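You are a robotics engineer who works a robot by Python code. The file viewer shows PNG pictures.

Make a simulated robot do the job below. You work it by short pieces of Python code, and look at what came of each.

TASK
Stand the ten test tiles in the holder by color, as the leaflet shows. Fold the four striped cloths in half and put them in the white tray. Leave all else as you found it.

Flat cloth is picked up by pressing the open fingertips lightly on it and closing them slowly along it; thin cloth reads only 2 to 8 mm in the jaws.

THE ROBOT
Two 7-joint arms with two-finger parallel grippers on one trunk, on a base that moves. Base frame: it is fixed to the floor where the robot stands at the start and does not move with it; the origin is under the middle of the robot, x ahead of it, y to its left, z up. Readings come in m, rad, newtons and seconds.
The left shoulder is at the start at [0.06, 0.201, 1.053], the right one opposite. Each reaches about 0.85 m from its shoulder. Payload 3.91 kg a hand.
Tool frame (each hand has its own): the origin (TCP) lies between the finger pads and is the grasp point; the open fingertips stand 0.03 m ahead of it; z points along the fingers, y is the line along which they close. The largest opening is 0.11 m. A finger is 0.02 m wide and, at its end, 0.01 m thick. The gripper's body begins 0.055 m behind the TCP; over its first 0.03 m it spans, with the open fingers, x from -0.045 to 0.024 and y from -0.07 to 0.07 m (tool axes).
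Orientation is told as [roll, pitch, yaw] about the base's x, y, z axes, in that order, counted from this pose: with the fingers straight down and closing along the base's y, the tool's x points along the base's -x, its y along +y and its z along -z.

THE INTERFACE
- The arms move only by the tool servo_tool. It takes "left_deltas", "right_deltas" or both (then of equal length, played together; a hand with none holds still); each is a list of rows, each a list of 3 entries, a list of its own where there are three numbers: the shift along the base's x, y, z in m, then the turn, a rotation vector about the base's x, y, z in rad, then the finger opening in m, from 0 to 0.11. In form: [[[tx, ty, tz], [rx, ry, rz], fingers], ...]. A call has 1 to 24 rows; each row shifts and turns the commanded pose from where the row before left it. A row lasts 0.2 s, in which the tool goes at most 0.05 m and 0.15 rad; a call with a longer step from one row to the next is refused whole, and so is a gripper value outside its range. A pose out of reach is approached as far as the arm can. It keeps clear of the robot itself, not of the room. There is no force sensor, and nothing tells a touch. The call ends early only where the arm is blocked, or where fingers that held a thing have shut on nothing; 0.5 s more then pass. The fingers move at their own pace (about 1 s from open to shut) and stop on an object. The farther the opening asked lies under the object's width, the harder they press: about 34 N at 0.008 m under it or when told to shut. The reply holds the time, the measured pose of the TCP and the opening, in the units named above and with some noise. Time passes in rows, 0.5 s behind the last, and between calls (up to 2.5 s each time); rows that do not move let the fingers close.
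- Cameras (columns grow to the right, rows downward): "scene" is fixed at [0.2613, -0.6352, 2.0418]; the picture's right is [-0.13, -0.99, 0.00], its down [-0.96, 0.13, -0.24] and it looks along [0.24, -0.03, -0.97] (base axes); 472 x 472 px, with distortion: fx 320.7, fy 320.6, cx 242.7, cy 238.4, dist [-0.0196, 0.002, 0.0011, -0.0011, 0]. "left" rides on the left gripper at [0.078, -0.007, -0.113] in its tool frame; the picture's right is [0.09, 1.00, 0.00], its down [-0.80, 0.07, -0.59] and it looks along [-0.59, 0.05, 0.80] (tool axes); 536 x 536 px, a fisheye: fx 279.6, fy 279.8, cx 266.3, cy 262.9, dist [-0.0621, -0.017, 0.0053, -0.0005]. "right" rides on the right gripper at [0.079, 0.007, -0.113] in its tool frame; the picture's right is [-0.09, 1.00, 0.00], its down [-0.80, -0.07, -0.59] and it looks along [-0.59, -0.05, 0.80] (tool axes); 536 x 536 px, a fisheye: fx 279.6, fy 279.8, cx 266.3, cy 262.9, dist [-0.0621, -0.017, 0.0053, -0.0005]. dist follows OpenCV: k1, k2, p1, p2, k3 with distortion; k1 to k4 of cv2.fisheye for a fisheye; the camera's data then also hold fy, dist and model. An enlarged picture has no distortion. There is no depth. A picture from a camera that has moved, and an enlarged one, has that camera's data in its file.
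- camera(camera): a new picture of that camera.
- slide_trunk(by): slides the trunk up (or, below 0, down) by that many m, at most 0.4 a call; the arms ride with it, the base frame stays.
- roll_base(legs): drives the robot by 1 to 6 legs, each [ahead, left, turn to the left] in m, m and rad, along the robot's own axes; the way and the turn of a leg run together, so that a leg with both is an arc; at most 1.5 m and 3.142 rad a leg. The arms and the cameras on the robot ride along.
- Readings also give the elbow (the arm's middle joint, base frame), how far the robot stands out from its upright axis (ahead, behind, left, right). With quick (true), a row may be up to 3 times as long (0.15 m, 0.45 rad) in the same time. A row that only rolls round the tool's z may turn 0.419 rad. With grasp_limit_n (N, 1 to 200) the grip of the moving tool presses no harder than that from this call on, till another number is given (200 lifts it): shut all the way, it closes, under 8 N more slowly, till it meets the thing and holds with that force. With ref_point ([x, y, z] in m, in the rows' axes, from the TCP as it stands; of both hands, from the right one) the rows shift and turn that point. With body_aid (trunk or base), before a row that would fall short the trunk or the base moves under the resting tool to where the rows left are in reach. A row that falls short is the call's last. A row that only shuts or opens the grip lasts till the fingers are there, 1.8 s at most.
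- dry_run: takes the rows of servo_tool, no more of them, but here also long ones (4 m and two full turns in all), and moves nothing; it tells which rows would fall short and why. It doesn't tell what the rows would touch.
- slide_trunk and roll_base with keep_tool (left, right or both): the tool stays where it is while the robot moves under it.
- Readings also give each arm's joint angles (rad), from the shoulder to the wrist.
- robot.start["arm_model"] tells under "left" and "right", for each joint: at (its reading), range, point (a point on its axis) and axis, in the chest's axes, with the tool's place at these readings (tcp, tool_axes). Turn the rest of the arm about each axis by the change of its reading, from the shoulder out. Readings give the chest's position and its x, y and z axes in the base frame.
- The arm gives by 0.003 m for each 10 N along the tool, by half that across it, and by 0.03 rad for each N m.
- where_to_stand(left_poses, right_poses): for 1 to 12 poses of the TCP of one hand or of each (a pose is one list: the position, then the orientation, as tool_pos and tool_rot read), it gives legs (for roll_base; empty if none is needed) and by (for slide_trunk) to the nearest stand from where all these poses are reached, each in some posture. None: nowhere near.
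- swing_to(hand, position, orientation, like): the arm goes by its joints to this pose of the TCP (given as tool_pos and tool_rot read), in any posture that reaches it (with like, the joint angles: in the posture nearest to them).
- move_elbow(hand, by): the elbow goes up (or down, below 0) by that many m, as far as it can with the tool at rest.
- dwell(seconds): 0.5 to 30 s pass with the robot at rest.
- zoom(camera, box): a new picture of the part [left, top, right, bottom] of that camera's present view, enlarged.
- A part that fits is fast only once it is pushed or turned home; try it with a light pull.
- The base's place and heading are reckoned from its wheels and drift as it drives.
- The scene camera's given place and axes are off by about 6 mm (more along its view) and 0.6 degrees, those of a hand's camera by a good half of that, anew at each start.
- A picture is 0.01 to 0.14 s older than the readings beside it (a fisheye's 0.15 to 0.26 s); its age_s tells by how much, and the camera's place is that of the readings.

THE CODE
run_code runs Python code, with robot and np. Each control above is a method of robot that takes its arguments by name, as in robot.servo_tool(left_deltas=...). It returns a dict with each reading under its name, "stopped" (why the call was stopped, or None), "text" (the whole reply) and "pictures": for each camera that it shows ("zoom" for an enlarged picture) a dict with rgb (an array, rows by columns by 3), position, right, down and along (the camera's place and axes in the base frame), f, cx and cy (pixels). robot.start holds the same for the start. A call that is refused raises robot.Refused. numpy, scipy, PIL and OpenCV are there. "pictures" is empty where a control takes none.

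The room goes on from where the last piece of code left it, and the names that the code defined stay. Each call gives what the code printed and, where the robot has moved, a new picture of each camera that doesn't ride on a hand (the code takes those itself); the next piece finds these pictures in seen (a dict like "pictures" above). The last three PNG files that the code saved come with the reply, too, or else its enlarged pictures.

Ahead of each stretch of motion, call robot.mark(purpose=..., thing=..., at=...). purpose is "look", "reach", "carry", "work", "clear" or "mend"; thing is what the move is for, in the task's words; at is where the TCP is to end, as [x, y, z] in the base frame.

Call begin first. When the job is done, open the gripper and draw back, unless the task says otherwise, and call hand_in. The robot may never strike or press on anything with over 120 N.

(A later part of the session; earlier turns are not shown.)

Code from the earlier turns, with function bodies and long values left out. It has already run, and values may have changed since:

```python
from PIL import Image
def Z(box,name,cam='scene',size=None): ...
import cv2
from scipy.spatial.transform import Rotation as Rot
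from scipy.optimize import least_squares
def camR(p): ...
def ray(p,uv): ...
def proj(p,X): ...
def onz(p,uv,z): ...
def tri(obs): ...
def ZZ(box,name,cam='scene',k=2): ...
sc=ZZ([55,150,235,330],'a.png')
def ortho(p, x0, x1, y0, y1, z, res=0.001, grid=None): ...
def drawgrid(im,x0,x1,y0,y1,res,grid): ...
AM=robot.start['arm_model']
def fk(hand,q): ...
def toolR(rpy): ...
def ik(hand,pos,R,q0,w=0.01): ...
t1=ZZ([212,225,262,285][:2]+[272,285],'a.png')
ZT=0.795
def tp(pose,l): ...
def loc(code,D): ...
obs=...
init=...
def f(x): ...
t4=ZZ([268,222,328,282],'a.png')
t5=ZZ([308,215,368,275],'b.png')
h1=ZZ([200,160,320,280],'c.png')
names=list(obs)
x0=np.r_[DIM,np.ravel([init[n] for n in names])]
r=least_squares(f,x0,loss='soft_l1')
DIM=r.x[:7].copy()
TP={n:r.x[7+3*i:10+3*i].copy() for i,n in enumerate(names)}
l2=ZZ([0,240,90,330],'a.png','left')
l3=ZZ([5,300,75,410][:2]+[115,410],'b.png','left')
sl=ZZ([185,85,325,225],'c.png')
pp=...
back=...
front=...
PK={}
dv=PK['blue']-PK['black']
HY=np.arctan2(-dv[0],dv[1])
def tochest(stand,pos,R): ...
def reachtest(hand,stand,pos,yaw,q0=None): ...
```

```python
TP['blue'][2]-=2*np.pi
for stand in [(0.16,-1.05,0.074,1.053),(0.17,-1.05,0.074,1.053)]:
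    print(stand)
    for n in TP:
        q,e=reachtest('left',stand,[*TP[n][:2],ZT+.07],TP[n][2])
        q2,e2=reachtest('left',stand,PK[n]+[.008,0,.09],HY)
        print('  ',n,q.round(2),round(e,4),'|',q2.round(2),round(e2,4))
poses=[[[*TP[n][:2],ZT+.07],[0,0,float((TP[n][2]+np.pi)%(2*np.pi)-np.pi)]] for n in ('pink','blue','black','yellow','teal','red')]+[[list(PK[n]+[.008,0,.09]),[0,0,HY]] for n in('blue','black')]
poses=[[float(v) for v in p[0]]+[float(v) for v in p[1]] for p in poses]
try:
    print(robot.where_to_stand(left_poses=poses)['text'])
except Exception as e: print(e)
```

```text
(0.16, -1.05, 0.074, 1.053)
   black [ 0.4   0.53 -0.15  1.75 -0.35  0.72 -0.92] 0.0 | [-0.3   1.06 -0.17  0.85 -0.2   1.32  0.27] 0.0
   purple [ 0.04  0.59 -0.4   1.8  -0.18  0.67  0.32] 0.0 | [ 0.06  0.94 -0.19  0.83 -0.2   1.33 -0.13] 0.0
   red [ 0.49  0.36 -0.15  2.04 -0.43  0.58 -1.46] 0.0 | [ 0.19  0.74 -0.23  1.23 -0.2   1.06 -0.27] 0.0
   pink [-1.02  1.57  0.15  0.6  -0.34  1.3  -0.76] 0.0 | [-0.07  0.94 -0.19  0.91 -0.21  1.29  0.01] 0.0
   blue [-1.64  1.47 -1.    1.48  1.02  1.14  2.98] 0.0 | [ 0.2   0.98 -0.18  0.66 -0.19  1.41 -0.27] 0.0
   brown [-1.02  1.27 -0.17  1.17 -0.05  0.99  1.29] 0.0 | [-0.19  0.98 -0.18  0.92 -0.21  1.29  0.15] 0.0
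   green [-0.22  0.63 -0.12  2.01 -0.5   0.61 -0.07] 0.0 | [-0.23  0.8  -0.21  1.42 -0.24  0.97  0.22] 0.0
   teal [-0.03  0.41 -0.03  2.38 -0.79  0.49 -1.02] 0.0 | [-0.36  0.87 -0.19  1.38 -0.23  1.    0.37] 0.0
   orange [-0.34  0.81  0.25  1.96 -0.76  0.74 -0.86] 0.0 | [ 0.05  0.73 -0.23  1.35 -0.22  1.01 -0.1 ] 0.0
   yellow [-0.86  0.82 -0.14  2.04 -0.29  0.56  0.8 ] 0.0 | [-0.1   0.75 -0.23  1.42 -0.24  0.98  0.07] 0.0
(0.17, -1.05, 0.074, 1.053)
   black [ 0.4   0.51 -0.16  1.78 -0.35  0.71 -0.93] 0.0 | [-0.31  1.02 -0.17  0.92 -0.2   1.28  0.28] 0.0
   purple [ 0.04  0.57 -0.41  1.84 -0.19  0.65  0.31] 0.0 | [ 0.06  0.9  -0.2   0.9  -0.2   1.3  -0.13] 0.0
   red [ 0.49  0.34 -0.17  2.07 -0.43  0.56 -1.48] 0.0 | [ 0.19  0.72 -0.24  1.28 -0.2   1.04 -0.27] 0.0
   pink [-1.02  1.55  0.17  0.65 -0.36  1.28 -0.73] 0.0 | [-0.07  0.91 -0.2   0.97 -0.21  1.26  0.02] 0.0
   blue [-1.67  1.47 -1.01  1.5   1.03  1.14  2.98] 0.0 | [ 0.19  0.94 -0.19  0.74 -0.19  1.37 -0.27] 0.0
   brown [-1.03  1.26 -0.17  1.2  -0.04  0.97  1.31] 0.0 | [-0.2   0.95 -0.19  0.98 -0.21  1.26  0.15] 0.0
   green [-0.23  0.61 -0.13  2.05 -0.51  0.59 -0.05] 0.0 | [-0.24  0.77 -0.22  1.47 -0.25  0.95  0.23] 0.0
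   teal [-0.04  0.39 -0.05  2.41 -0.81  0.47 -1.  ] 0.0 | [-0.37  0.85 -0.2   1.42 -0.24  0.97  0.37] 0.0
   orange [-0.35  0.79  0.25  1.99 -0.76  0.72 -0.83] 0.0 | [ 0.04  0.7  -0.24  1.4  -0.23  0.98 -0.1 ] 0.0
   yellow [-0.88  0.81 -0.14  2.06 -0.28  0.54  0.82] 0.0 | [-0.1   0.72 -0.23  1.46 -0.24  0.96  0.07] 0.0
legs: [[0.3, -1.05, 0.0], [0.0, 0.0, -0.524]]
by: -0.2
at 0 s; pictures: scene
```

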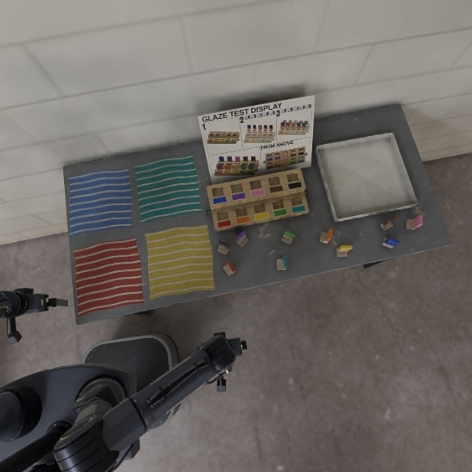

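```python
def rel(stand,pos,yaw):
    bx,by,th=stand[:3];Rb=Rot.from_euler('z',th).as_matrix()
    return Rb.T@(np.array(pos)-[bx,by,0]),yaw-th
def drytest(stand,seq,hand='left'):
    cur=np.array(robot.start[hand+'_tool_pos']);cy=0;rows=[]
    for pos,yaw in seq:
        p,y=rel(stand,pos,yaw)
        rows.append([[float(v) for v in p-cur],[0,0,float(y-cy)],0.06]);cur=p;cy=y
    return robot.dry_run(**{hand+'_deltas':rows})['text']
stand=(0.17,-1.05,0.074)
for n in ['blue','pink','brown','black','purple','red','teal','yellow']:
    seq=[([*TP[n][:2],ZT+.2],TP[n][2]/2),([*TP[n][:2],ZT+.15],TP[n][2]),([*TP[n][:2],ZT+.07],TP[n][2]),([*TP[n][:2],ZT+.17],TP[n][2]),((PK[n]+[*TP[n][:2],ZT+.3])/2,TP[n][2]/2),(PK[n]+[.008,0,.11],HY),(PK[n]+[.008,0,.055],HY)]
    try: print(n,drytest(stand,seq))
    except Exception as e: print(n,'ERR',e)
```

```text
blue every row is in reach
pink every row is in reach
brown every row is in reach
black every row is in reach
purple every row is in reach
red every row is in reach
teal every row is in reach
yellow every row is in reach
at 0 s; pictures: scene
```

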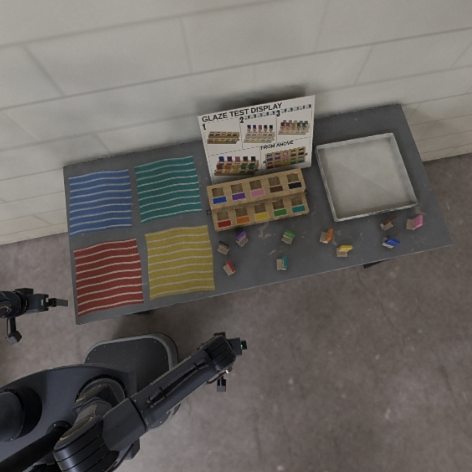

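```python
tray0=ZZ([305,120,425,240],None)
CL0={'blue':ZZ([60,160,140,240],None),'teal':ZZ([128,148,208,228],None),'red':ZZ([68,235,152,319],None),'yellow':ZZ([140,220,222,302],None)}
def leg_to(cur,goal):
    dth=goal[2]-cur[2];a=cur[2]+dth/2;d=np.array(goal[:2])-np.array(cur[:2])
    k=1/np.sinc(dth/2/np.pi)
    return [float(k*(np.cos(a)*d[0]+np.sin(a)*d[1])),float(k*(-np.sin(a)*d[0]+np.cos(a)*d[1])),float(dth)]
leg=leg_to(robot.start['robot x, y, heading'],(0.165,-1.05,0.074));print(leg)
robot.mark(purpose='reach',thing='test tiles',at=[0.54,-1.07,1.065])
r=robot.roll_base(legs=[leg]);print(r['text']);ST=r
```

```text
[0.12734080483969742, -1.0565734955263861, 0.074]
clock: 5.7
left_tool_pos: [0.5505, -1.0236, 1.0647]
left_tool_rot: [0.002, 0.002, 0.096]
left_width: 0.1099
left_joint angles: [-0.887, 0.553, -0.157, 1.593, -0.183, 1.244, 0.822]
left_elbow: [0.328, -0.826, 1.37]
right_tool_pos: [0.4097, -1.5599, 1.0199]
right_tool_rot: [0.002, 0.002, 0.096]
right_width: 0.1099
right_joint angles: [1.136, 0.002, -0.028, 1.731, -0.154, 1.091, -1.115]
right_elbow: [0.264, -1.323, 1.37]
trunk travel left (down, up): [-0.497, 0.093]
robot x, y, heading: [0.1739, -1.0103, 0.097]
stands out: [0.43, 0.29, 0.3, 0.64]
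chest position: [0.1745, -1.0137, 1.0529]
chest axes: [[0.9954, 0.0962, -0.001], [-0.0962, 0.9954, 0.0014], [0.0012, -0.0013, 1.0]]
at 6 s; pictures: scene, 046_zoom.png, 047_zoom.png, 048_zoom.png
```

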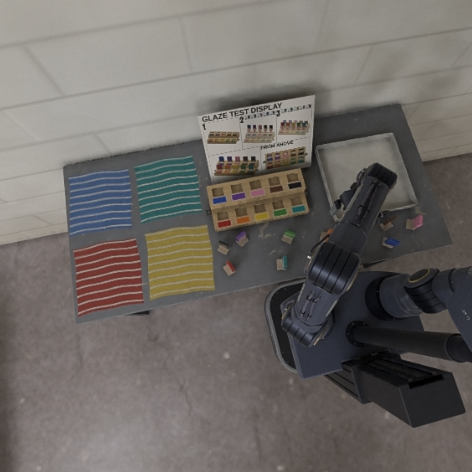

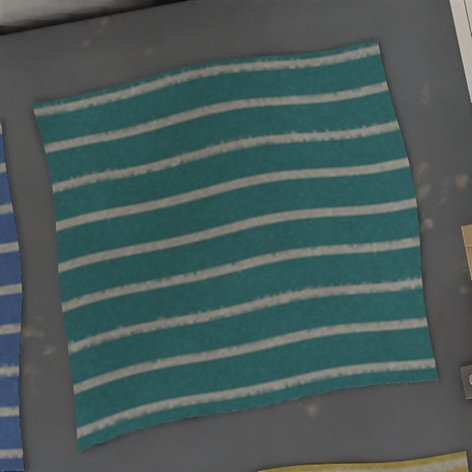

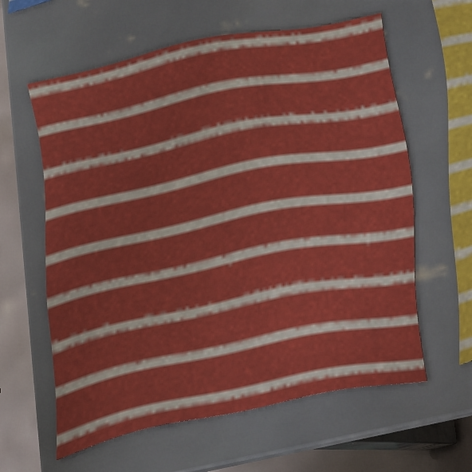

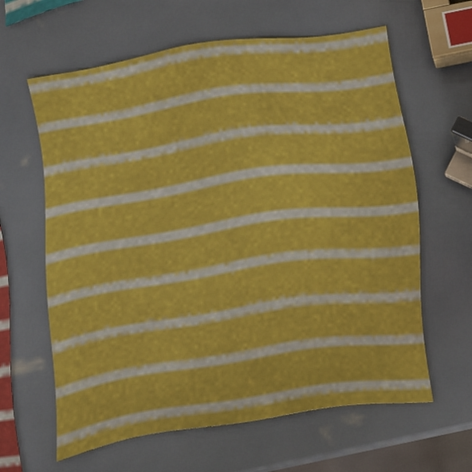

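```python
def box_edges(u0,u1,v0,v1,z0,z1):
    c=[[u,v,z] for u in(u0,u1) for v in(v0,v1) for z in(z0,z1)]
    E=[(i,j) for i in range(8) for j in range(i+1,8) if bin(i^j).count('1')==1]
    return [(np.array(c[i]),np.array(c[j])) for i,j in E]
def tile_edges(D=None):
    W,T,H,F,B,hf,hg=DIM if D is None else D
    return box_edges(-T/2,T/2,-W/2,W/2,hf,H)+box_edges(-F,B,-W/2,W/2,0,hf)
def drawsegs(im,p,segs,col=(0,255,0)):
    for a,b in segs:
        P=a+(b-a)*np.linspace(0,1,8)[:,None]
        c=(P-np.array(p['position']))@camR(p)
        if (c[:,2]<0.01).any(): continue
        uv=proj(p,P)
        if np.abs(uv).max()>1e4: continue
        cv2.polylines(im,[np.round(uv*16).astype(np.int32)],False,col,1,cv2.LINE_AA,4)
def up(p,k=2):
    z=dict(p);h,w=z['rgb'].shape[:2]
    z['rgb']=cv2.resize(z['rgb'],(w*k,h*k),interpolation=cv2.INTER_CUBIC)
    z['f']*=k; z['cx']=(z['cx']+.5)*k-.5; z['cy']=(z['cy']+.5)*k-.5
    if 'fy' in z: z['fy']*=k
    return z
L1=robot.camera(camera='left')['pictures']['left'];R1=robot.camera(camera='right')['pictures']['right']
for P_,nm in((L1,'a.png'),(R1,'b.png')):
    u=up(P_);im=u['rgb'].copy()
    for n in TP: drawsegs(im,u,[tuple(tp(TP[n],[a,b])) for a,b in tile_edges()])
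    Image.fromarray(im).save(nm)
r=robot.camera(camera='left');print(r['text'])
```

```text
taken
at 6 s; pictures: a.png, b.png
```

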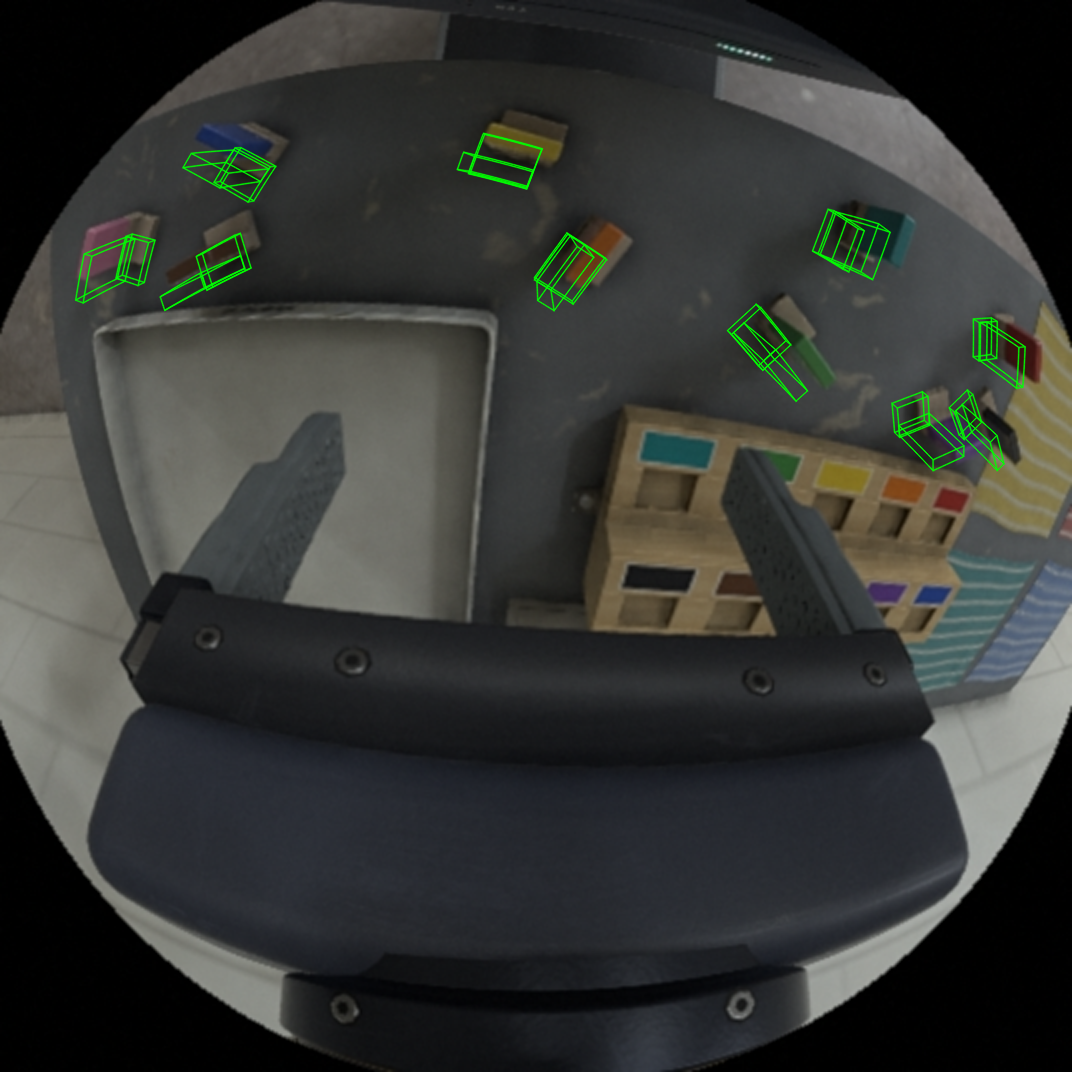

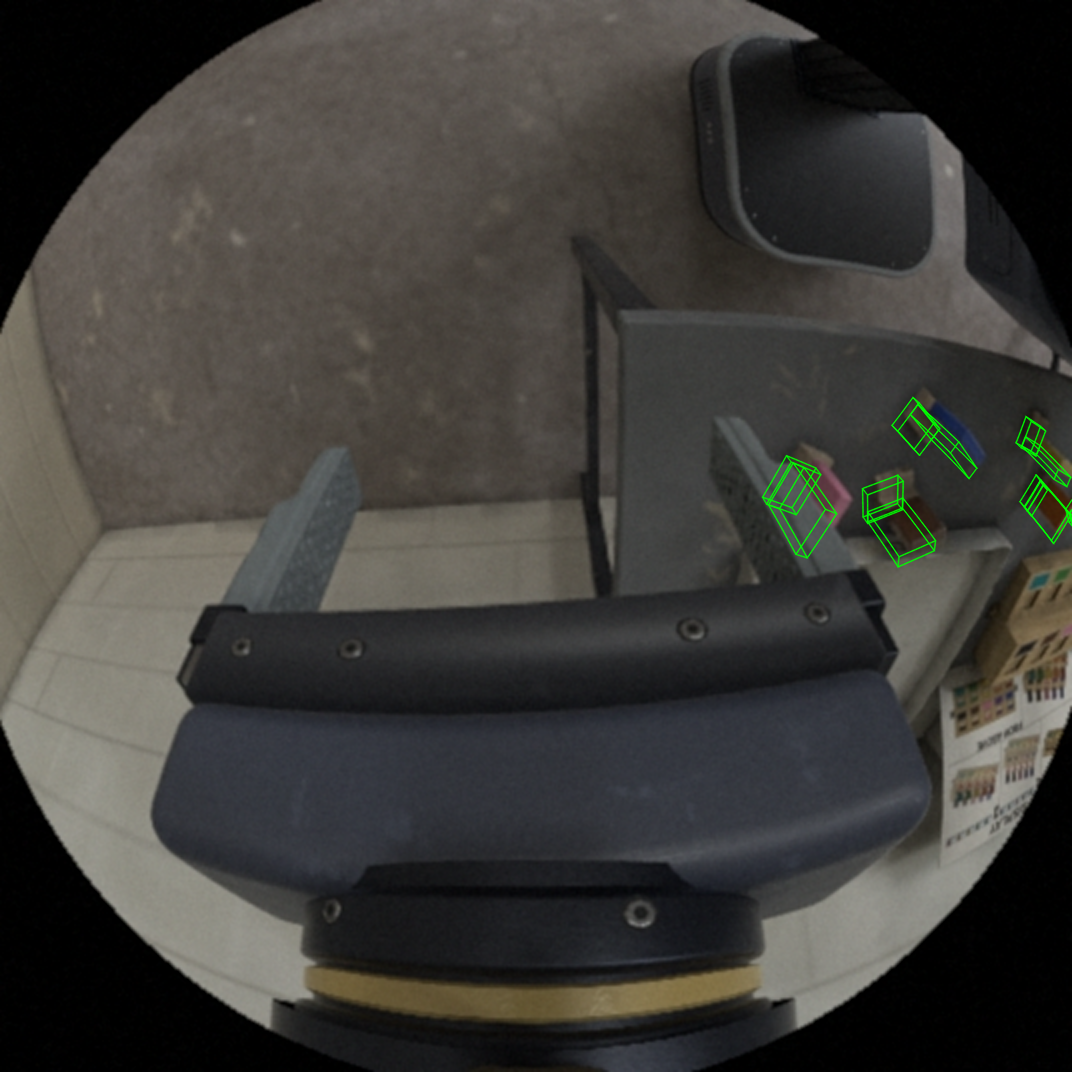

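```python
def zoomat(cam,P,full,pad=8,minsize=40,name=None,k=2):
    uv=proj(full,np.array(P).reshape(-1,3));lo=uv.min(0)-pad;hi=uv.max(0)+pad
    c=(lo+hi)/2;s=max((hi-lo).max(),minsize)/2
    N=full['rgb'].shape[0];s=min(s,N/2-1)
    c=np.clip(c,s,N-s)
    return ZZ([int(c[0]-s),int(c[1]-s),int(c[0]+s),int(c[1]+s)],name,cam,k)
print(onz(L1,[(150,42),(250,30),(350,45),(450,93)],ZT))
v1=ZZ([285,190,405,330],'a.png','left')
v2=ZZ([395,215,495,330],'b.png','left')
v3=ZZ([30,50,160,180],'c.png','left')
for v in(v1,v2,v3):print(v['f'],v['position'],v['right'],v['along'],v['rgb'].shape)
```

```text
[[ 0.4011 -1.2169  0.795 ]
 [ 0.3811 -1.0763  0.795 ]
 [ 0.3695 -0.9415  0.795 ]
 [ 0.3683 -0.7607  0.795 ]]
1865.8 [ 0.4725 -1.0382  1.1779] [-0.1827  0.9832  0.0015] [ 0.5834  0.1097 -0.8048] (1072, 1072, 3)
1486.2 [ 0.4725 -1.0382  1.1779] [-0.1827  0.9832  0.0015] [ 0.5834  0.1097 -0.8048] (1072, 1072, 3)
590.2 [ 0.4725 -1.0382  1.1779] [-0.1827  0.9832  0.0015] [ 0.5834  0.1097 -0.8048] (1072, 1072, 3)
at 6 s; pictures: a.png, b.png, c.png
```

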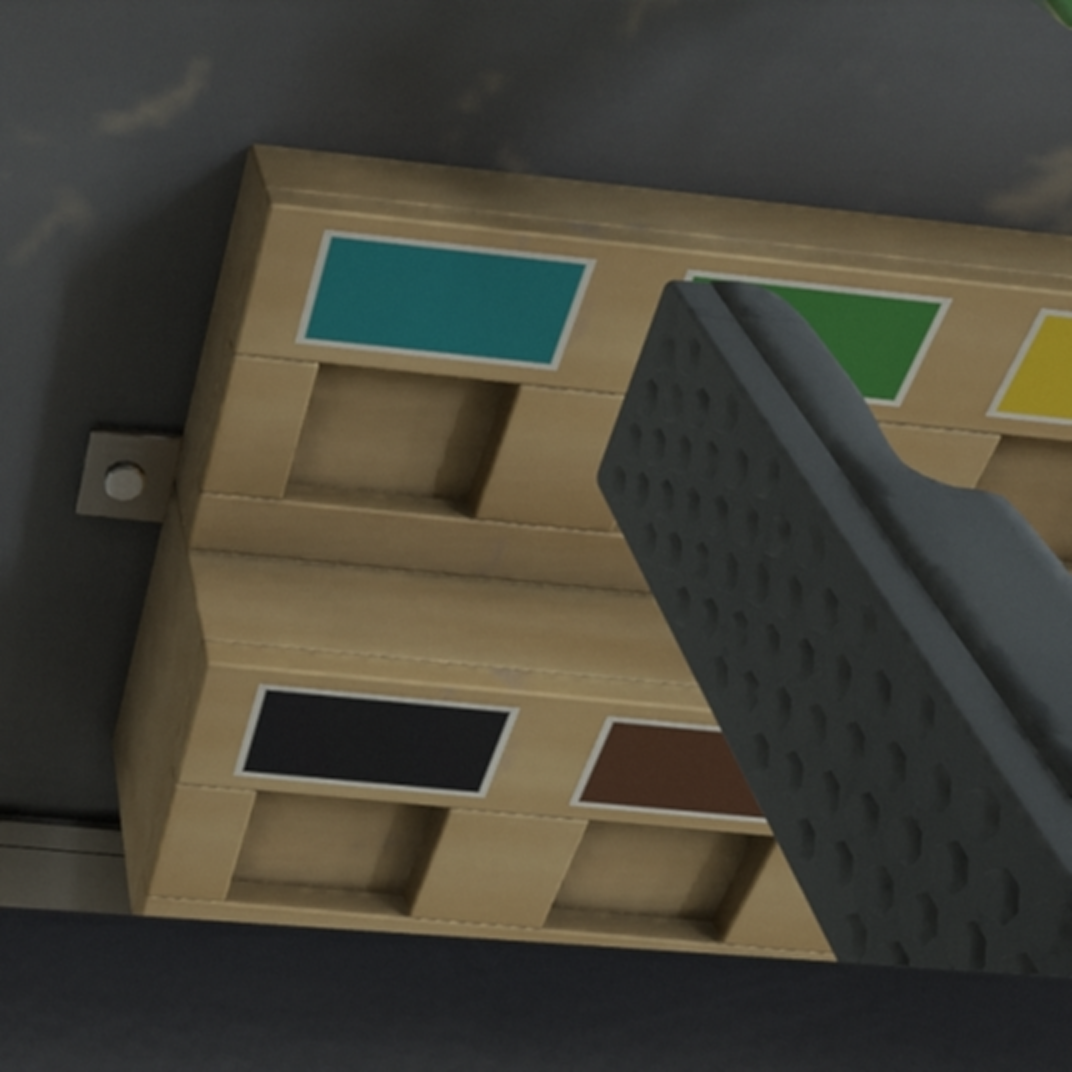

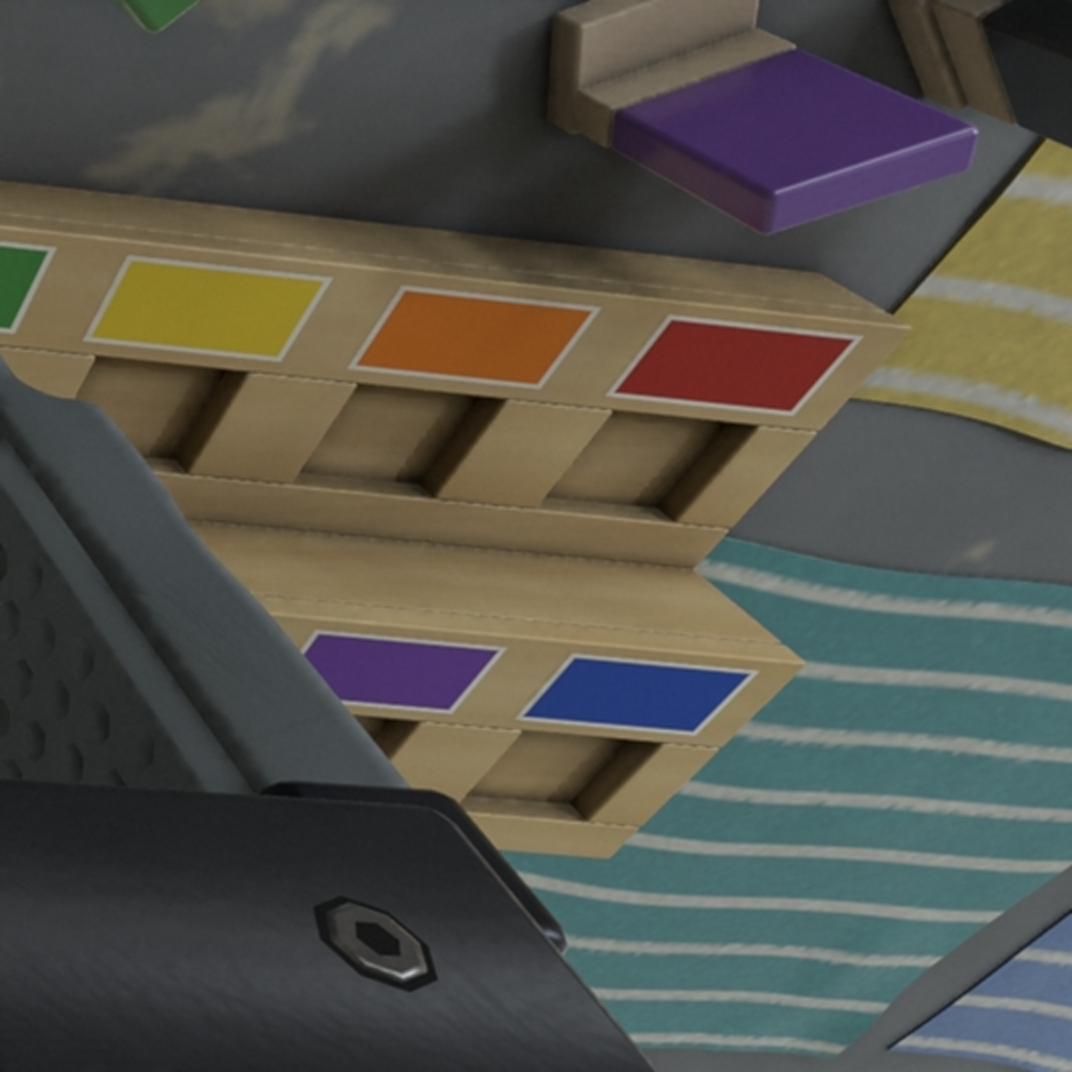

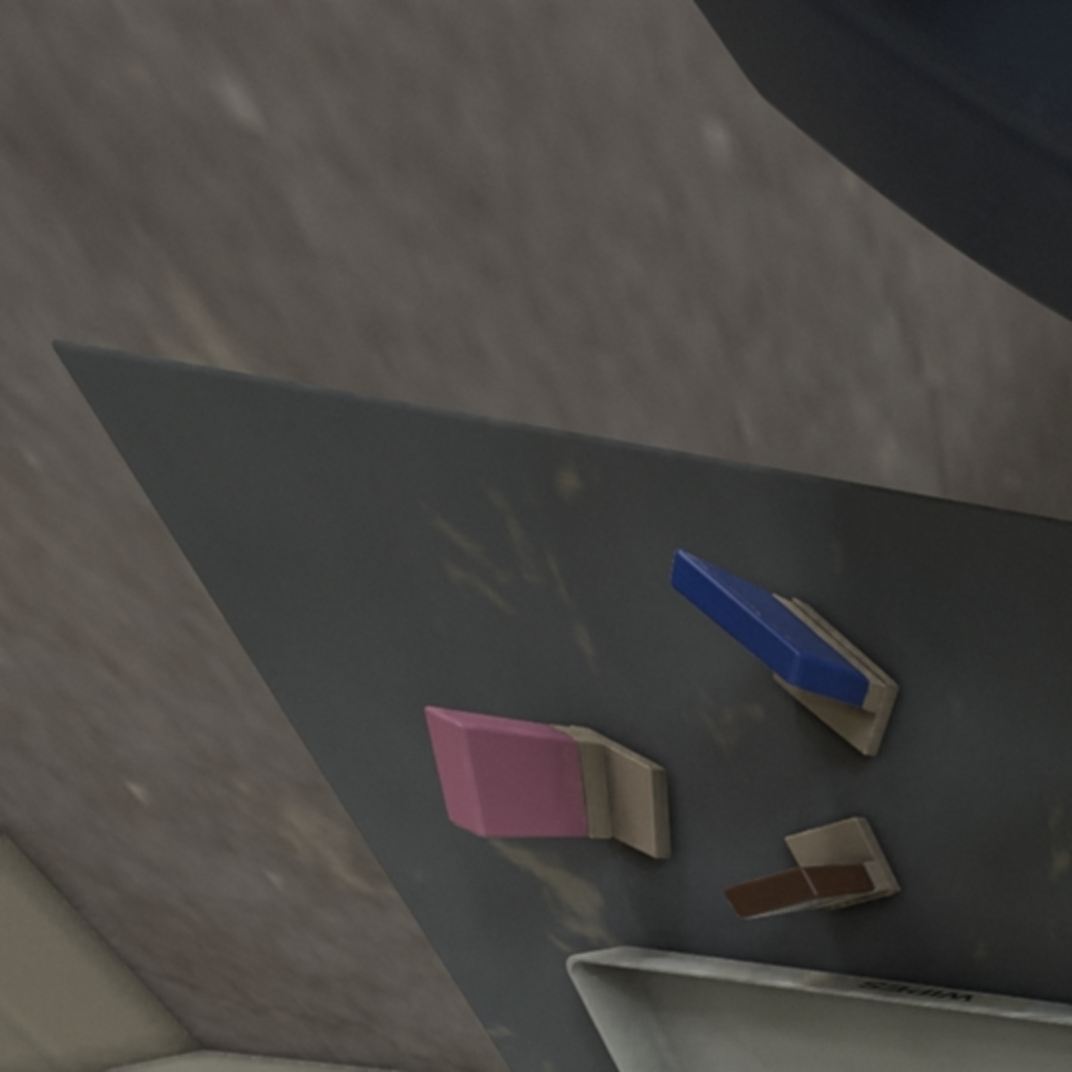

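```python
from scipy.ndimage import gaussian_filter, map_coordinates
ROWS=[['red','orange','yellow','green','teal'],['blue','purple','pink','brown','black']]
# parameter store
PAR={'zt':np.array([0.797]),'dim':DIM.copy(),
 'hp':np.array([0.66,-0.74,HY]),
 # pitch,row dist,h1,h2,pocket w,pocket d,label u,label w,label d (white line centre),pocket depth
 'hd':np.array([.0758,.0852,.029,.070,.043,.0345,-.0335,.054,.0255,.012]),
 'c_left':np.zeros(6),'c_right':np.zeros(6),'c_scene':np.zeros(6),'g0':np.zeros(6)}
for n in TP: PAR['t_'+n]=TP[n].copy()
def pocket_local(n,hd):
    for ri,row in enumerate(ROWS):
        if n in row: return np.array([ri*hd[1],(2-row.index(n))*hd[0],hd[2+ri]])
def rect(c,w,d):
    q=[c+[-d/2,w/2,0],c+[-d/2,-w/2,0],c+[d/2,-w/2,0],c+[d/2,w/2,0]]
    return [(q[i],q[(i+1)%4]) for i in range(4)]
def holder_segs(P):
    hd=P['hd'];S=[]
    for row in ROWS:
        for n in row:
            c=pocket_local(n,hd);S+=rect(c+[hd[6],0,0],hd[7],hd[8])+rect(c,hd[4],hd[5])
    S=np.array(S);return tp([*P['hp'],P['zt'][0]],S.reshape(-1,3)).reshape(-1,2,3)
HKIND=np.array(([1]*4+[0]*4)*10)
def tile_segs(P,n):
    S=np.array(tile_edges(P['dim']));return tp([*P['t_'+n],P['zt'][0]],S.reshape(-1,3)).reshape(-1,2,3)
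def segs_of(P,obj): return holder_segs(P) if obj=='holder' else tile_segs(P,obj)
def corr(p,cam,P,grp=None):
    q={k:v for k,v in p.items()};R=camR(p);d=P['c_'+cam]
    pos=np.array(p['position'])+R@d[:3];R=R@Rot.from_rotvec(d[3:]).as_matrix()
    if grp is not None and grp in P:
        g=P[grp];pos=pos+g[:3];R=Rot.from_rotvec(g[3:]).as_matrix()@R
    q['position']=pos;q['right'],q['down'],q['along']=R.T
    return q
def lab_corner(P,n,which,grow=0.0008):
    hd=P['hd'];c=pocket_local(n,hd)+[hd[6],0,0]
    u=(hd[8]/2+grow)*(1 if which[0]=='f' else -1);v=(hd[7]/2+grow)*(1 if which[1]=='l' else -1)
    return tp([*P['hp'],P['zt'][0]],c+[u,v,0])[0]
def tile_pt(P,n,cd): return tp([*P['t_'+n],P['zt'][0]],loc(cd,P['dim']))[0]
def pack(P,keys): return np.concatenate([P[k] for k in keys])
def unpack(x,P,keys):
    Q=dict(P);i=0
    for k in keys: Q[k]=x[i:i+len(P[k])];i+=len(P[k])
    return Q
# manual points: (view,cam,group,fun,uv)
MP=[]
for n,(p,o) in obs.items():
    for cd,uv in o.items(): MP.append((p,'scene',None,(lambda P,n=n,cd=cd:tile_pt(P,n,cd)),uv))
def addlab(p,cam,g,d):
    for (n,w),uv in d.items(): MP.append((p,cam,g,(lambda P,n=n,w=w:lab_corner(P,n,w)),uv))
addlab(h1,'scene',None,{('red','nl'):(139,538),('red','fl'):(132,488),('red','nr'):(249,516),('yellow','nl'):(434,479),('blue','nl'):(102,352),('blue','fl'):(94,303),('pink','nr'):(511,271),('black','nr'):(805,213),('black','fr'):(794,166),('teal','nr'):(834,400),('teal','fr'):(822,352)})
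addlab(v1,'left',None,{('teal','nr'):(325,229),('teal','nl'):(597,259),('teal','fl'):(557,370),('teal','fr'):(296,343),('black','nr'):(259,684),('black','nl'):(520,707),('black','fl'):(486,798),('black','fr'):(233,775),('green','nl'):(953,297)})
addlab(v2,'left',None,{('red','nl'):(862,336),('red','fl'):(795,415),('red','fr'):(608,394),('blue','nl'):(757,671),('blue','fr'):(517,719),('yellow','nr'):(128,255),('yellow','fl'):(282,361)})
addlab(l2,'left','g0',{('red','nl'):(499,390),('red','fl'):(544,438),('red','nr'):(366,388),('yellow','nl'):(133,383),('blue','nl'):(547,604),('blue','fl'):(590,646),('pink','nr'):(59,597)})
def addtile(p,cam,g,n,d):
    for cd,uv in d.items(): MP.append((p,cam,g,(lambda P,n=n,cd=cd:tile_pt(P,n,cd)),uv))
addtile(v3,'left',None,'pink',{'tbr':(424,706),'tfl':(482,838),'0fl':(670,857),'0fr':(667,770)})
addtile(v3,'left',None,'blue',{'0br':(900,685),'0fr':(877,754),'tbl':(679,548)})
addtile(v3,'left',None,'brown',{'0bl':(901,889),'0fl':(864,817),'tfr':(723,891)})
addtile(v2,'left',None,'purple',{'tfl':(978,129),'tfr':(774,196),'tbr':(768,235)})
Rz1=ZZ([385,180,515,310],'a.png','right')
def priors(P,keys):
    r=[]
    for k in keys:
        if k in('c_left','c_right'): r+=list(P[k]/np.array([.002]*3+[.004]*3))
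        elif k=='c_scene': r+=list(P[k]/np.array([.03]*3+[.03]*3))
        elif k=='g0': r+=list(P[k]/np.array([.03,.03,.001,.002,.002,.03]))
        elif k[0]=='g': r+=list(P[k]/np.array([.0006]*3+[.0015]*3))
        elif k=='hd': r+=list((P[k]-HD0)/.003)
        elif k=='dim': r+=list((P[k]-DIM)/.001)
    return r
HD0=PAR['hd'].copy()
keys=['zt','dim','hp','hd','c_left','c_scene','g0']+['t_'+n for n in TP]
def fm(x):
    P=unpack(x,PAR,keys);r=[];cache={}
    for p,cam,g,fn,uv in MP:
        if id(p) not in cache: cache[id(p)]=corr(p,cam,P,g)
        r+=list((proj(cache[id(p)],fn(P))[0]-uv)/2)
    return np.array(r+priors(P,keys))
r=least_squares(fm,pack(PAR,keys),loss='soft_l1',x_scale=0.001,max_nfev=40)
PAR=unpack(r.x,PAR,keys);print(r.fun.std(),np.abs(r.fun).max())
for k in keys: print(k,PAR[k])
def overlay(p,cam,objs,name=None,g=None,P=None):
    P=P or PAR;q=corr(p,cam,P,g);im=p['rgb'].copy()
    for o in objs: drawsegs(im,q,segs_of(P,o))
    if name: Image.fromarray(im).save(name)
    return im
_=overlay(Rz1,'right',list(TP),'a.png');_=overlay(v1,'left',['holder'],'b.png');_=overlay(up(L1),'left',list(TP)+['holder'],'c.png')
```

```text
0.5617889961726545 2.6592325250848035
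zt [0.8064]
dim [0.0392 0.0111 0.0694 0.0237 0.0076 0.0095 0.023 ]
hp [ 0.6575 -0.7502  0.066 ]
hd [ 0.0756  0.0856  0.0291  0.0698  0.043   0.0345 -0.0335  0.0546  0.0243  0.012 ]
c_left [-0.0001 -0.      0.      0.0056 -0.0024 -0.0019]
c_scene [-0.0189  0.0077 -0.0086 -0.0064  0.0086  0.0056]
g0 [-0.0034  0.0218  0.0001 -0.0007  0.0007  0.0019]
t_black [ 0.5261 -0.5899 -0.5755]
t_purple [ 0.5498 -0.6589  0.6097]
t_red [ 0.4406 -0.6041 -1.1043]
t_pink [ 0.5122 -1.3569 -1.872 ]
t_blue [ 0.4462 -1.233  -3.6574]
t_brown [ 0.5319 -1.2463  0.401 ]
t_green [ 0.5331 -0.846  -0.5367]
t_teal [ 0.4267 -0.8075 -1.6755]
t_orange [ 0.5075 -0.9972 -1.9666]
t_yellow [ 0.4492 -1.047  -0.1401]
at 6 s; pictures: a.png, b.png, c.png
```

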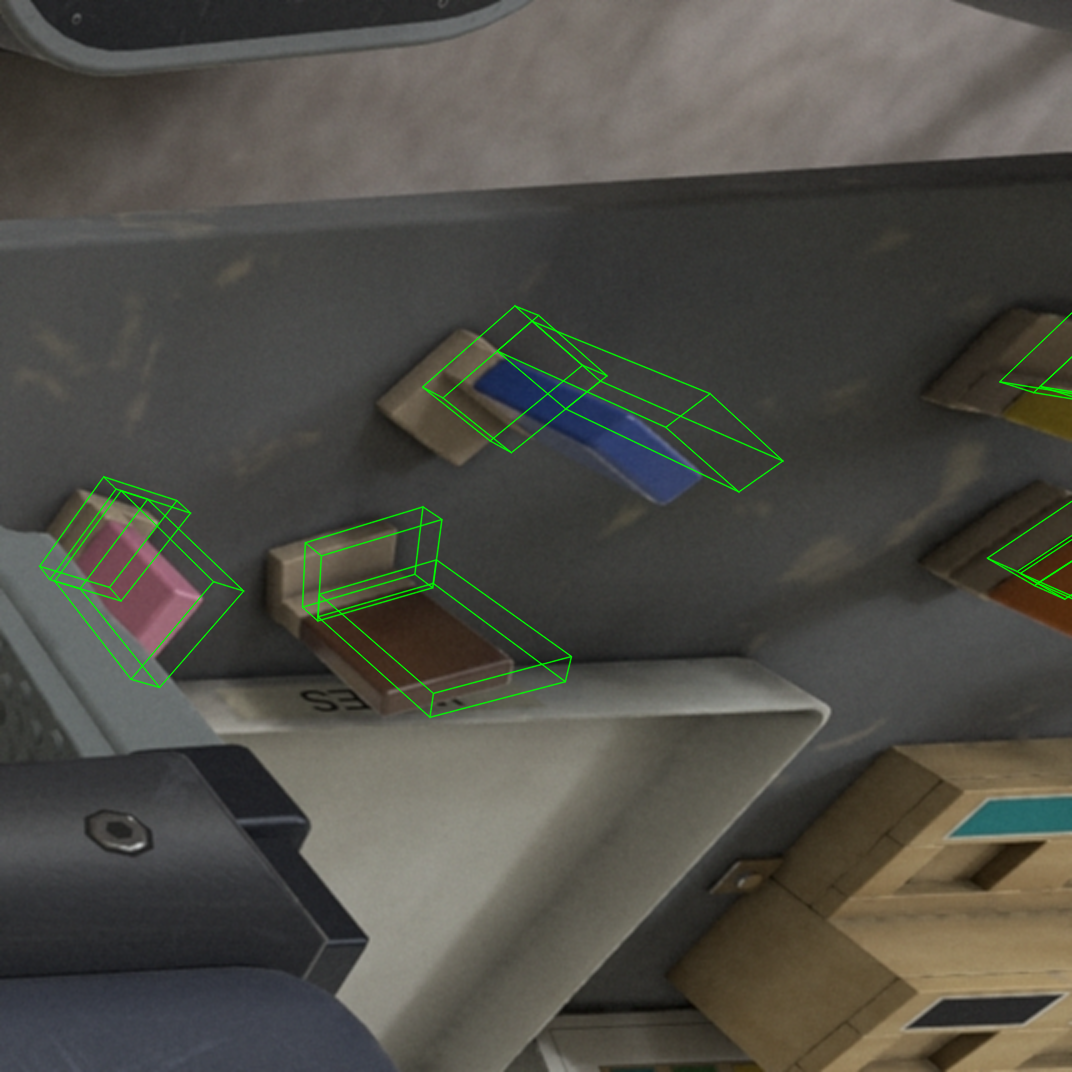

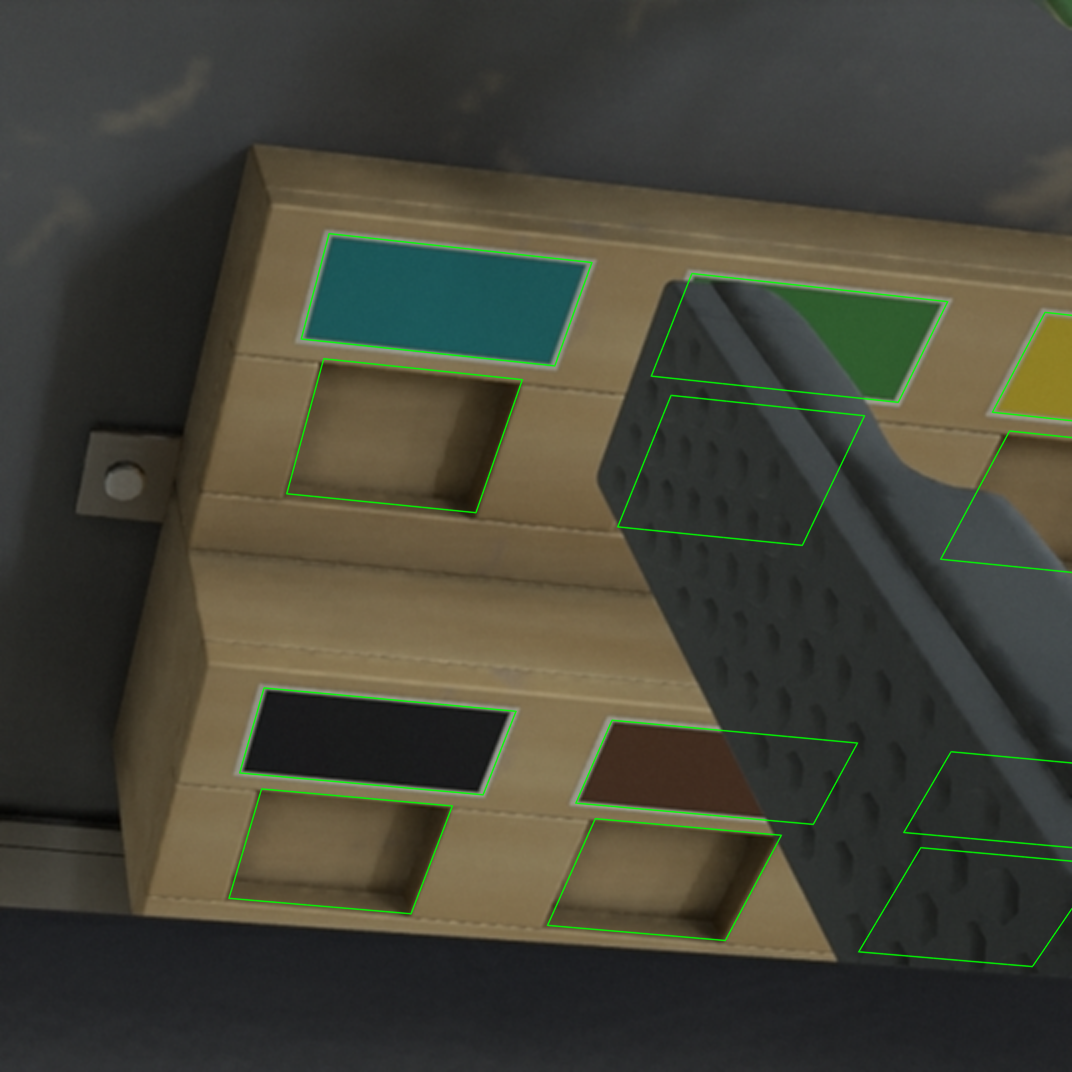

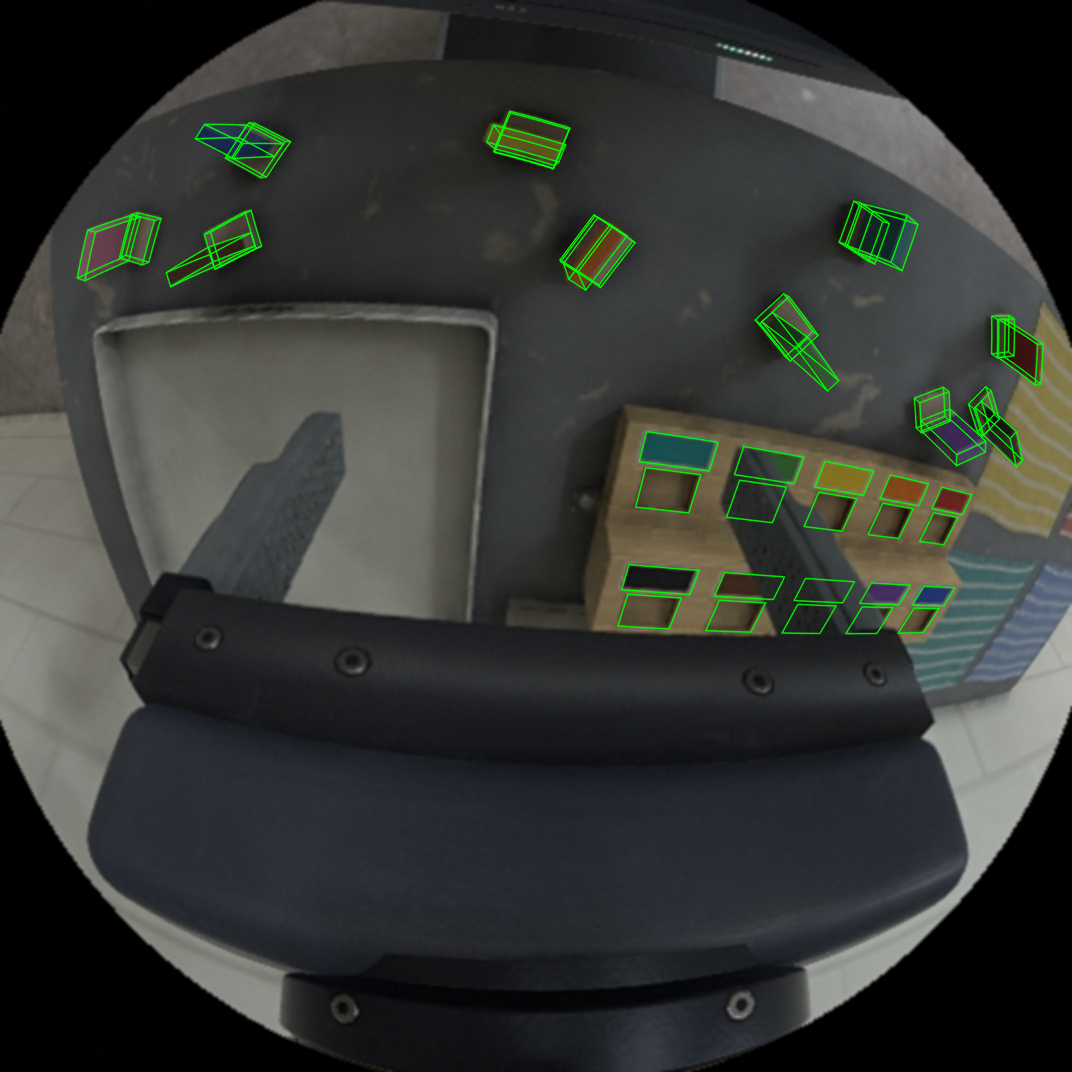

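```python
addtile(Rz1,'right',None,'brown',{'0fl':(395,528),'0fr':(268,549),'tfr':(383,693),'tfl':(513,662),'ffr':(283,563)})
addtile(Rz1,'right',None,'blue',{'0fl':(377,406),'0bl':(462,329),'ffr':(460,466),'tfr':(663,503),'tbr':(702,475),'tbl':(634,416)})
addtile(Rz1,'right',None,'pink',{'tfr':(202,598),'tbr':(177,590),'0br':(80,489)})
addlab(Rz1,'right',None,{('black','nr'):(940,994),('black','nl'):(1066,993),('black','fr'):(903,1031),('teal','nr'):(988,798),('teal','fr'):(945,839)})
keys=['zt','dim','hp','hd','c_left','c_right','c_scene','g0']+['t_'+n for n in TP]
PAR['zt']=np.array([.795])
r=least_squares(fm,pack(PAR,keys),loss='soft_l1',x_scale=0.001,max_nfev=60)
PAR=unpack(r.x,PAR,keys);print(r.fun.std(),np.abs(r.fun).max())
for k in keys: print(k,PAR[k])
_=overlay(Rz1,'right',list(TP)+['holder'],'a.png')
```

```text
0.8768240195850018 7.286019903926615
zt [0.8004]
dim [0.0392 0.011  0.069  0.0237 0.0076 0.0093 0.0229]
hp [ 0.6612 -0.7496  0.0692]
hd [ 0.0754  0.0855  0.0293  0.0697  0.043   0.0345 -0.0335  0.0543  0.0242  0.012 ]
c_left [-0.0003  0.0001  0.0085  0.0056 -0.0006 -0.0045]
c_right [-0.     -0.0002 -0.011  -0.0005  0.0002 -0.0007]
c_scene [-0.019   0.0063  0.0007 -0.0059  0.0081  0.0025]
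g0 [-0.0067  0.0189  0.0001 -0.0005  0.001   0.0029]
t_black [ 0.5297 -0.5899 -0.5721]
t_purple [ 0.5536 -0.6587  0.6138]
t_red [ 0.4443 -0.6044 -1.1014]
t_pink [ 0.5182 -1.3558 -1.8711]
t_blue [ 0.452  -1.2322 -3.6563]
t_brown [ 0.5377 -1.2453  0.3998]
t_green [ 0.5375 -0.8456 -0.5335]
t_teal [ 0.4311 -0.8074 -1.6726]
t_orange [ 0.5125 -0.9966 -1.9637]
t_yellow [ 0.4543 -1.0464 -0.137 ]
at 6 s; pictures: a.png
```

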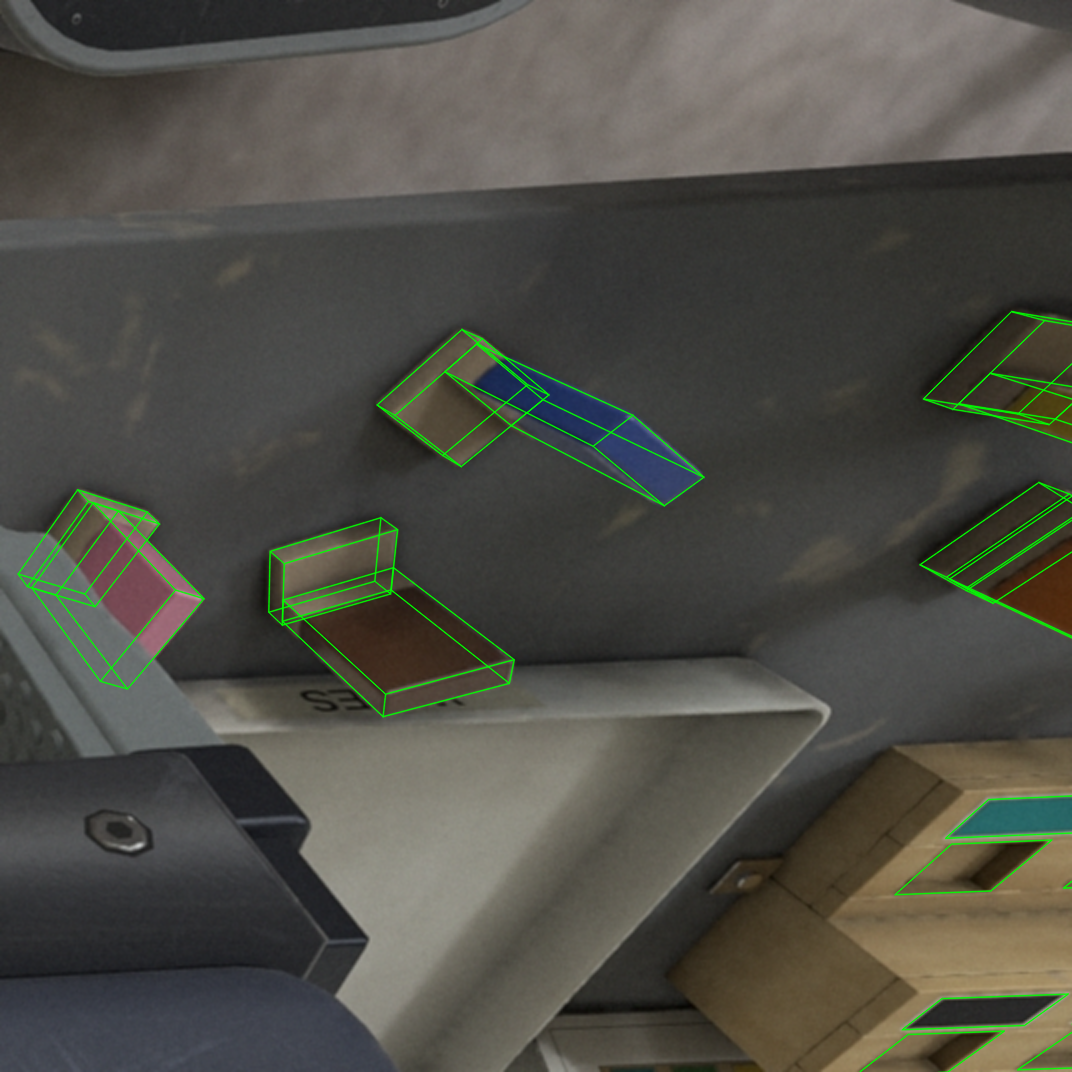

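```python
def gn(fres,P,keys,iters=10,c=1.5,cov=False):
    x=pack(P,keys)
    def full(x):
        Q=unpack(x,P,keys);a=np.asarray(fres(Q));return np.r_[a,priors(Q,keys)],len(a)
    for it in range(iters):
        r0,n=full(x)
        J=np.empty((len(r0),len(x)))
        for i in range(len(x)):
            xx=x.copy();xx[i]+=1e-6;J[:,i]=(full(xx)[0]-r0)/1e-6
        w=np.ones(len(r0));w[:n]=1/(1+(r0[:n]/c)**2)
        A=J.T@(J*w[:,None])+np.eye(len(x))*1.0
        dx=-np.linalg.solve(A,J.T@(w*r0));x=x+dx
        if np.abs(dx).max()<2e-5:break
    r0,n=full(x)
    sd=unpack(np.sqrt(np.diag(np.linalg.inv(A))),P,keys)
    return unpack(x,P,keys),r0[:n],sd
def res_manual(P):
    r=[];cache={}
    for p,cam,g,fn,uv in MP:
        if id(p) not in cache: cache[id(p)]=corr(p,cam,P,g)
        r+=list((proj(cache[id(p)],fn(P))[0]-uv)/2)
    return np.array(r)
PAR,rr,sd=gn(res_manual,PAR,keys,15,c=3)
print(rr.std(),np.abs(rr).max())
for k in keys: print(k,PAR[k],sd[k] if k[0]!='t' else '')
```

```text
0.8522252024156297 7.540563905064971
zt [0.8017] [0.0022]
dim [0.039  0.011  0.0687 0.0236 0.0075 0.0093 0.0227] [0.0002 0.0001 0.0004 0.0002 0.0002 0.0004 0.0005]
hp [ 0.6598 -0.7509  0.0716] [0.0038 0.0031 0.0028]
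hd [ 0.0752  0.0853  0.0295  0.0698  0.043   0.0345 -0.0335  0.0541  0.0241  0.012 ] [0.0004 0.0005 0.0005 0.0007 0.003  0.003  0.003  0.0004 0.0003 0.003 ]
c_left [-0.0011 -0.0004  0.0076  0.0041  0.0004 -0.0067] [0.0018 0.0016 0.0016 0.0025 0.0019 0.0021]
c_right [ 0.0002  0.0004 -0.0077 -0.0004  0.005  -0.0006] [0.0019 0.0016 0.0016 0.0024 0.0021 0.0024]
c_scene [-0.017   0.0075  0.0027 -0.0055  0.0081  0.0003] [0.0043 0.0035 0.005  0.0022 0.0022 0.0025]
g0 [-0.0093  0.0157  0.0001 -0.0005  0.0013  0.0041] [0.0044 0.0056 0.0009 0.0016 0.0019 0.0042]
t_black [ 0.5283 -0.5919 -0.5698] 
t_purple [ 0.5522 -0.6605  0.6165] 
t_red [ 0.4432 -0.6066 -1.0983] 
t_pink [ 0.5185 -1.3559 -1.8699] 
t_blue [ 0.4523 -1.2329 -3.6531] 
t_brown [ 0.5377 -1.2457  0.4003] 
t_green [ 0.5366 -0.847  -0.5311] 
t_teal [ 0.4305 -0.8091 -1.6695] 
t_orange [ 0.512  -0.9976 -1.9613] 
t_yellow [ 0.4541 -1.0475 -0.135 ]
at 6 s; pictures: none, as the robot has not moved
```

```python
fa=ZZ([120,185,200,265],None,'left');fb=ZZ([345,205,425,285],None,'left')
fc=ZZ([120,200,200,280],None,'right');fd=ZZ([340,190,420,270],None,'right')
def toolpts(st,hand,l):
    return np.array(st[hand+'_tool_pos'])+np.array(l,float).reshape(-1,3)@toolR(st[hand+'_tool_rot']).T
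def fsegs(st,hand,w=None):
    w=st[hand+'_width'] if w is None else w;S=[]
    for s in(-1,1):
        for a,b in box_edges(-.01,.01,s*w/2,s*(w/2+.01),0.0,0.03): S.append(tuple(toolpts(st,hand,[a,b])))
    return S
ims=[]
for p,h in((fa,'left'),(fb,'left'),(fc,'right'),(fd,'right')):
    im=p['rgb'].copy();drawsegs(im,corr(p,h,PAR),fsegs(ST,h));ims.append(im)
Image.fromarray(np.hstack(ims[:2])).save('a.png');Image.fromarray(np.hstack(ims[2:])).save('b.png')
```

```text
at 6 s; pictures: none, as the robot has not moved
```

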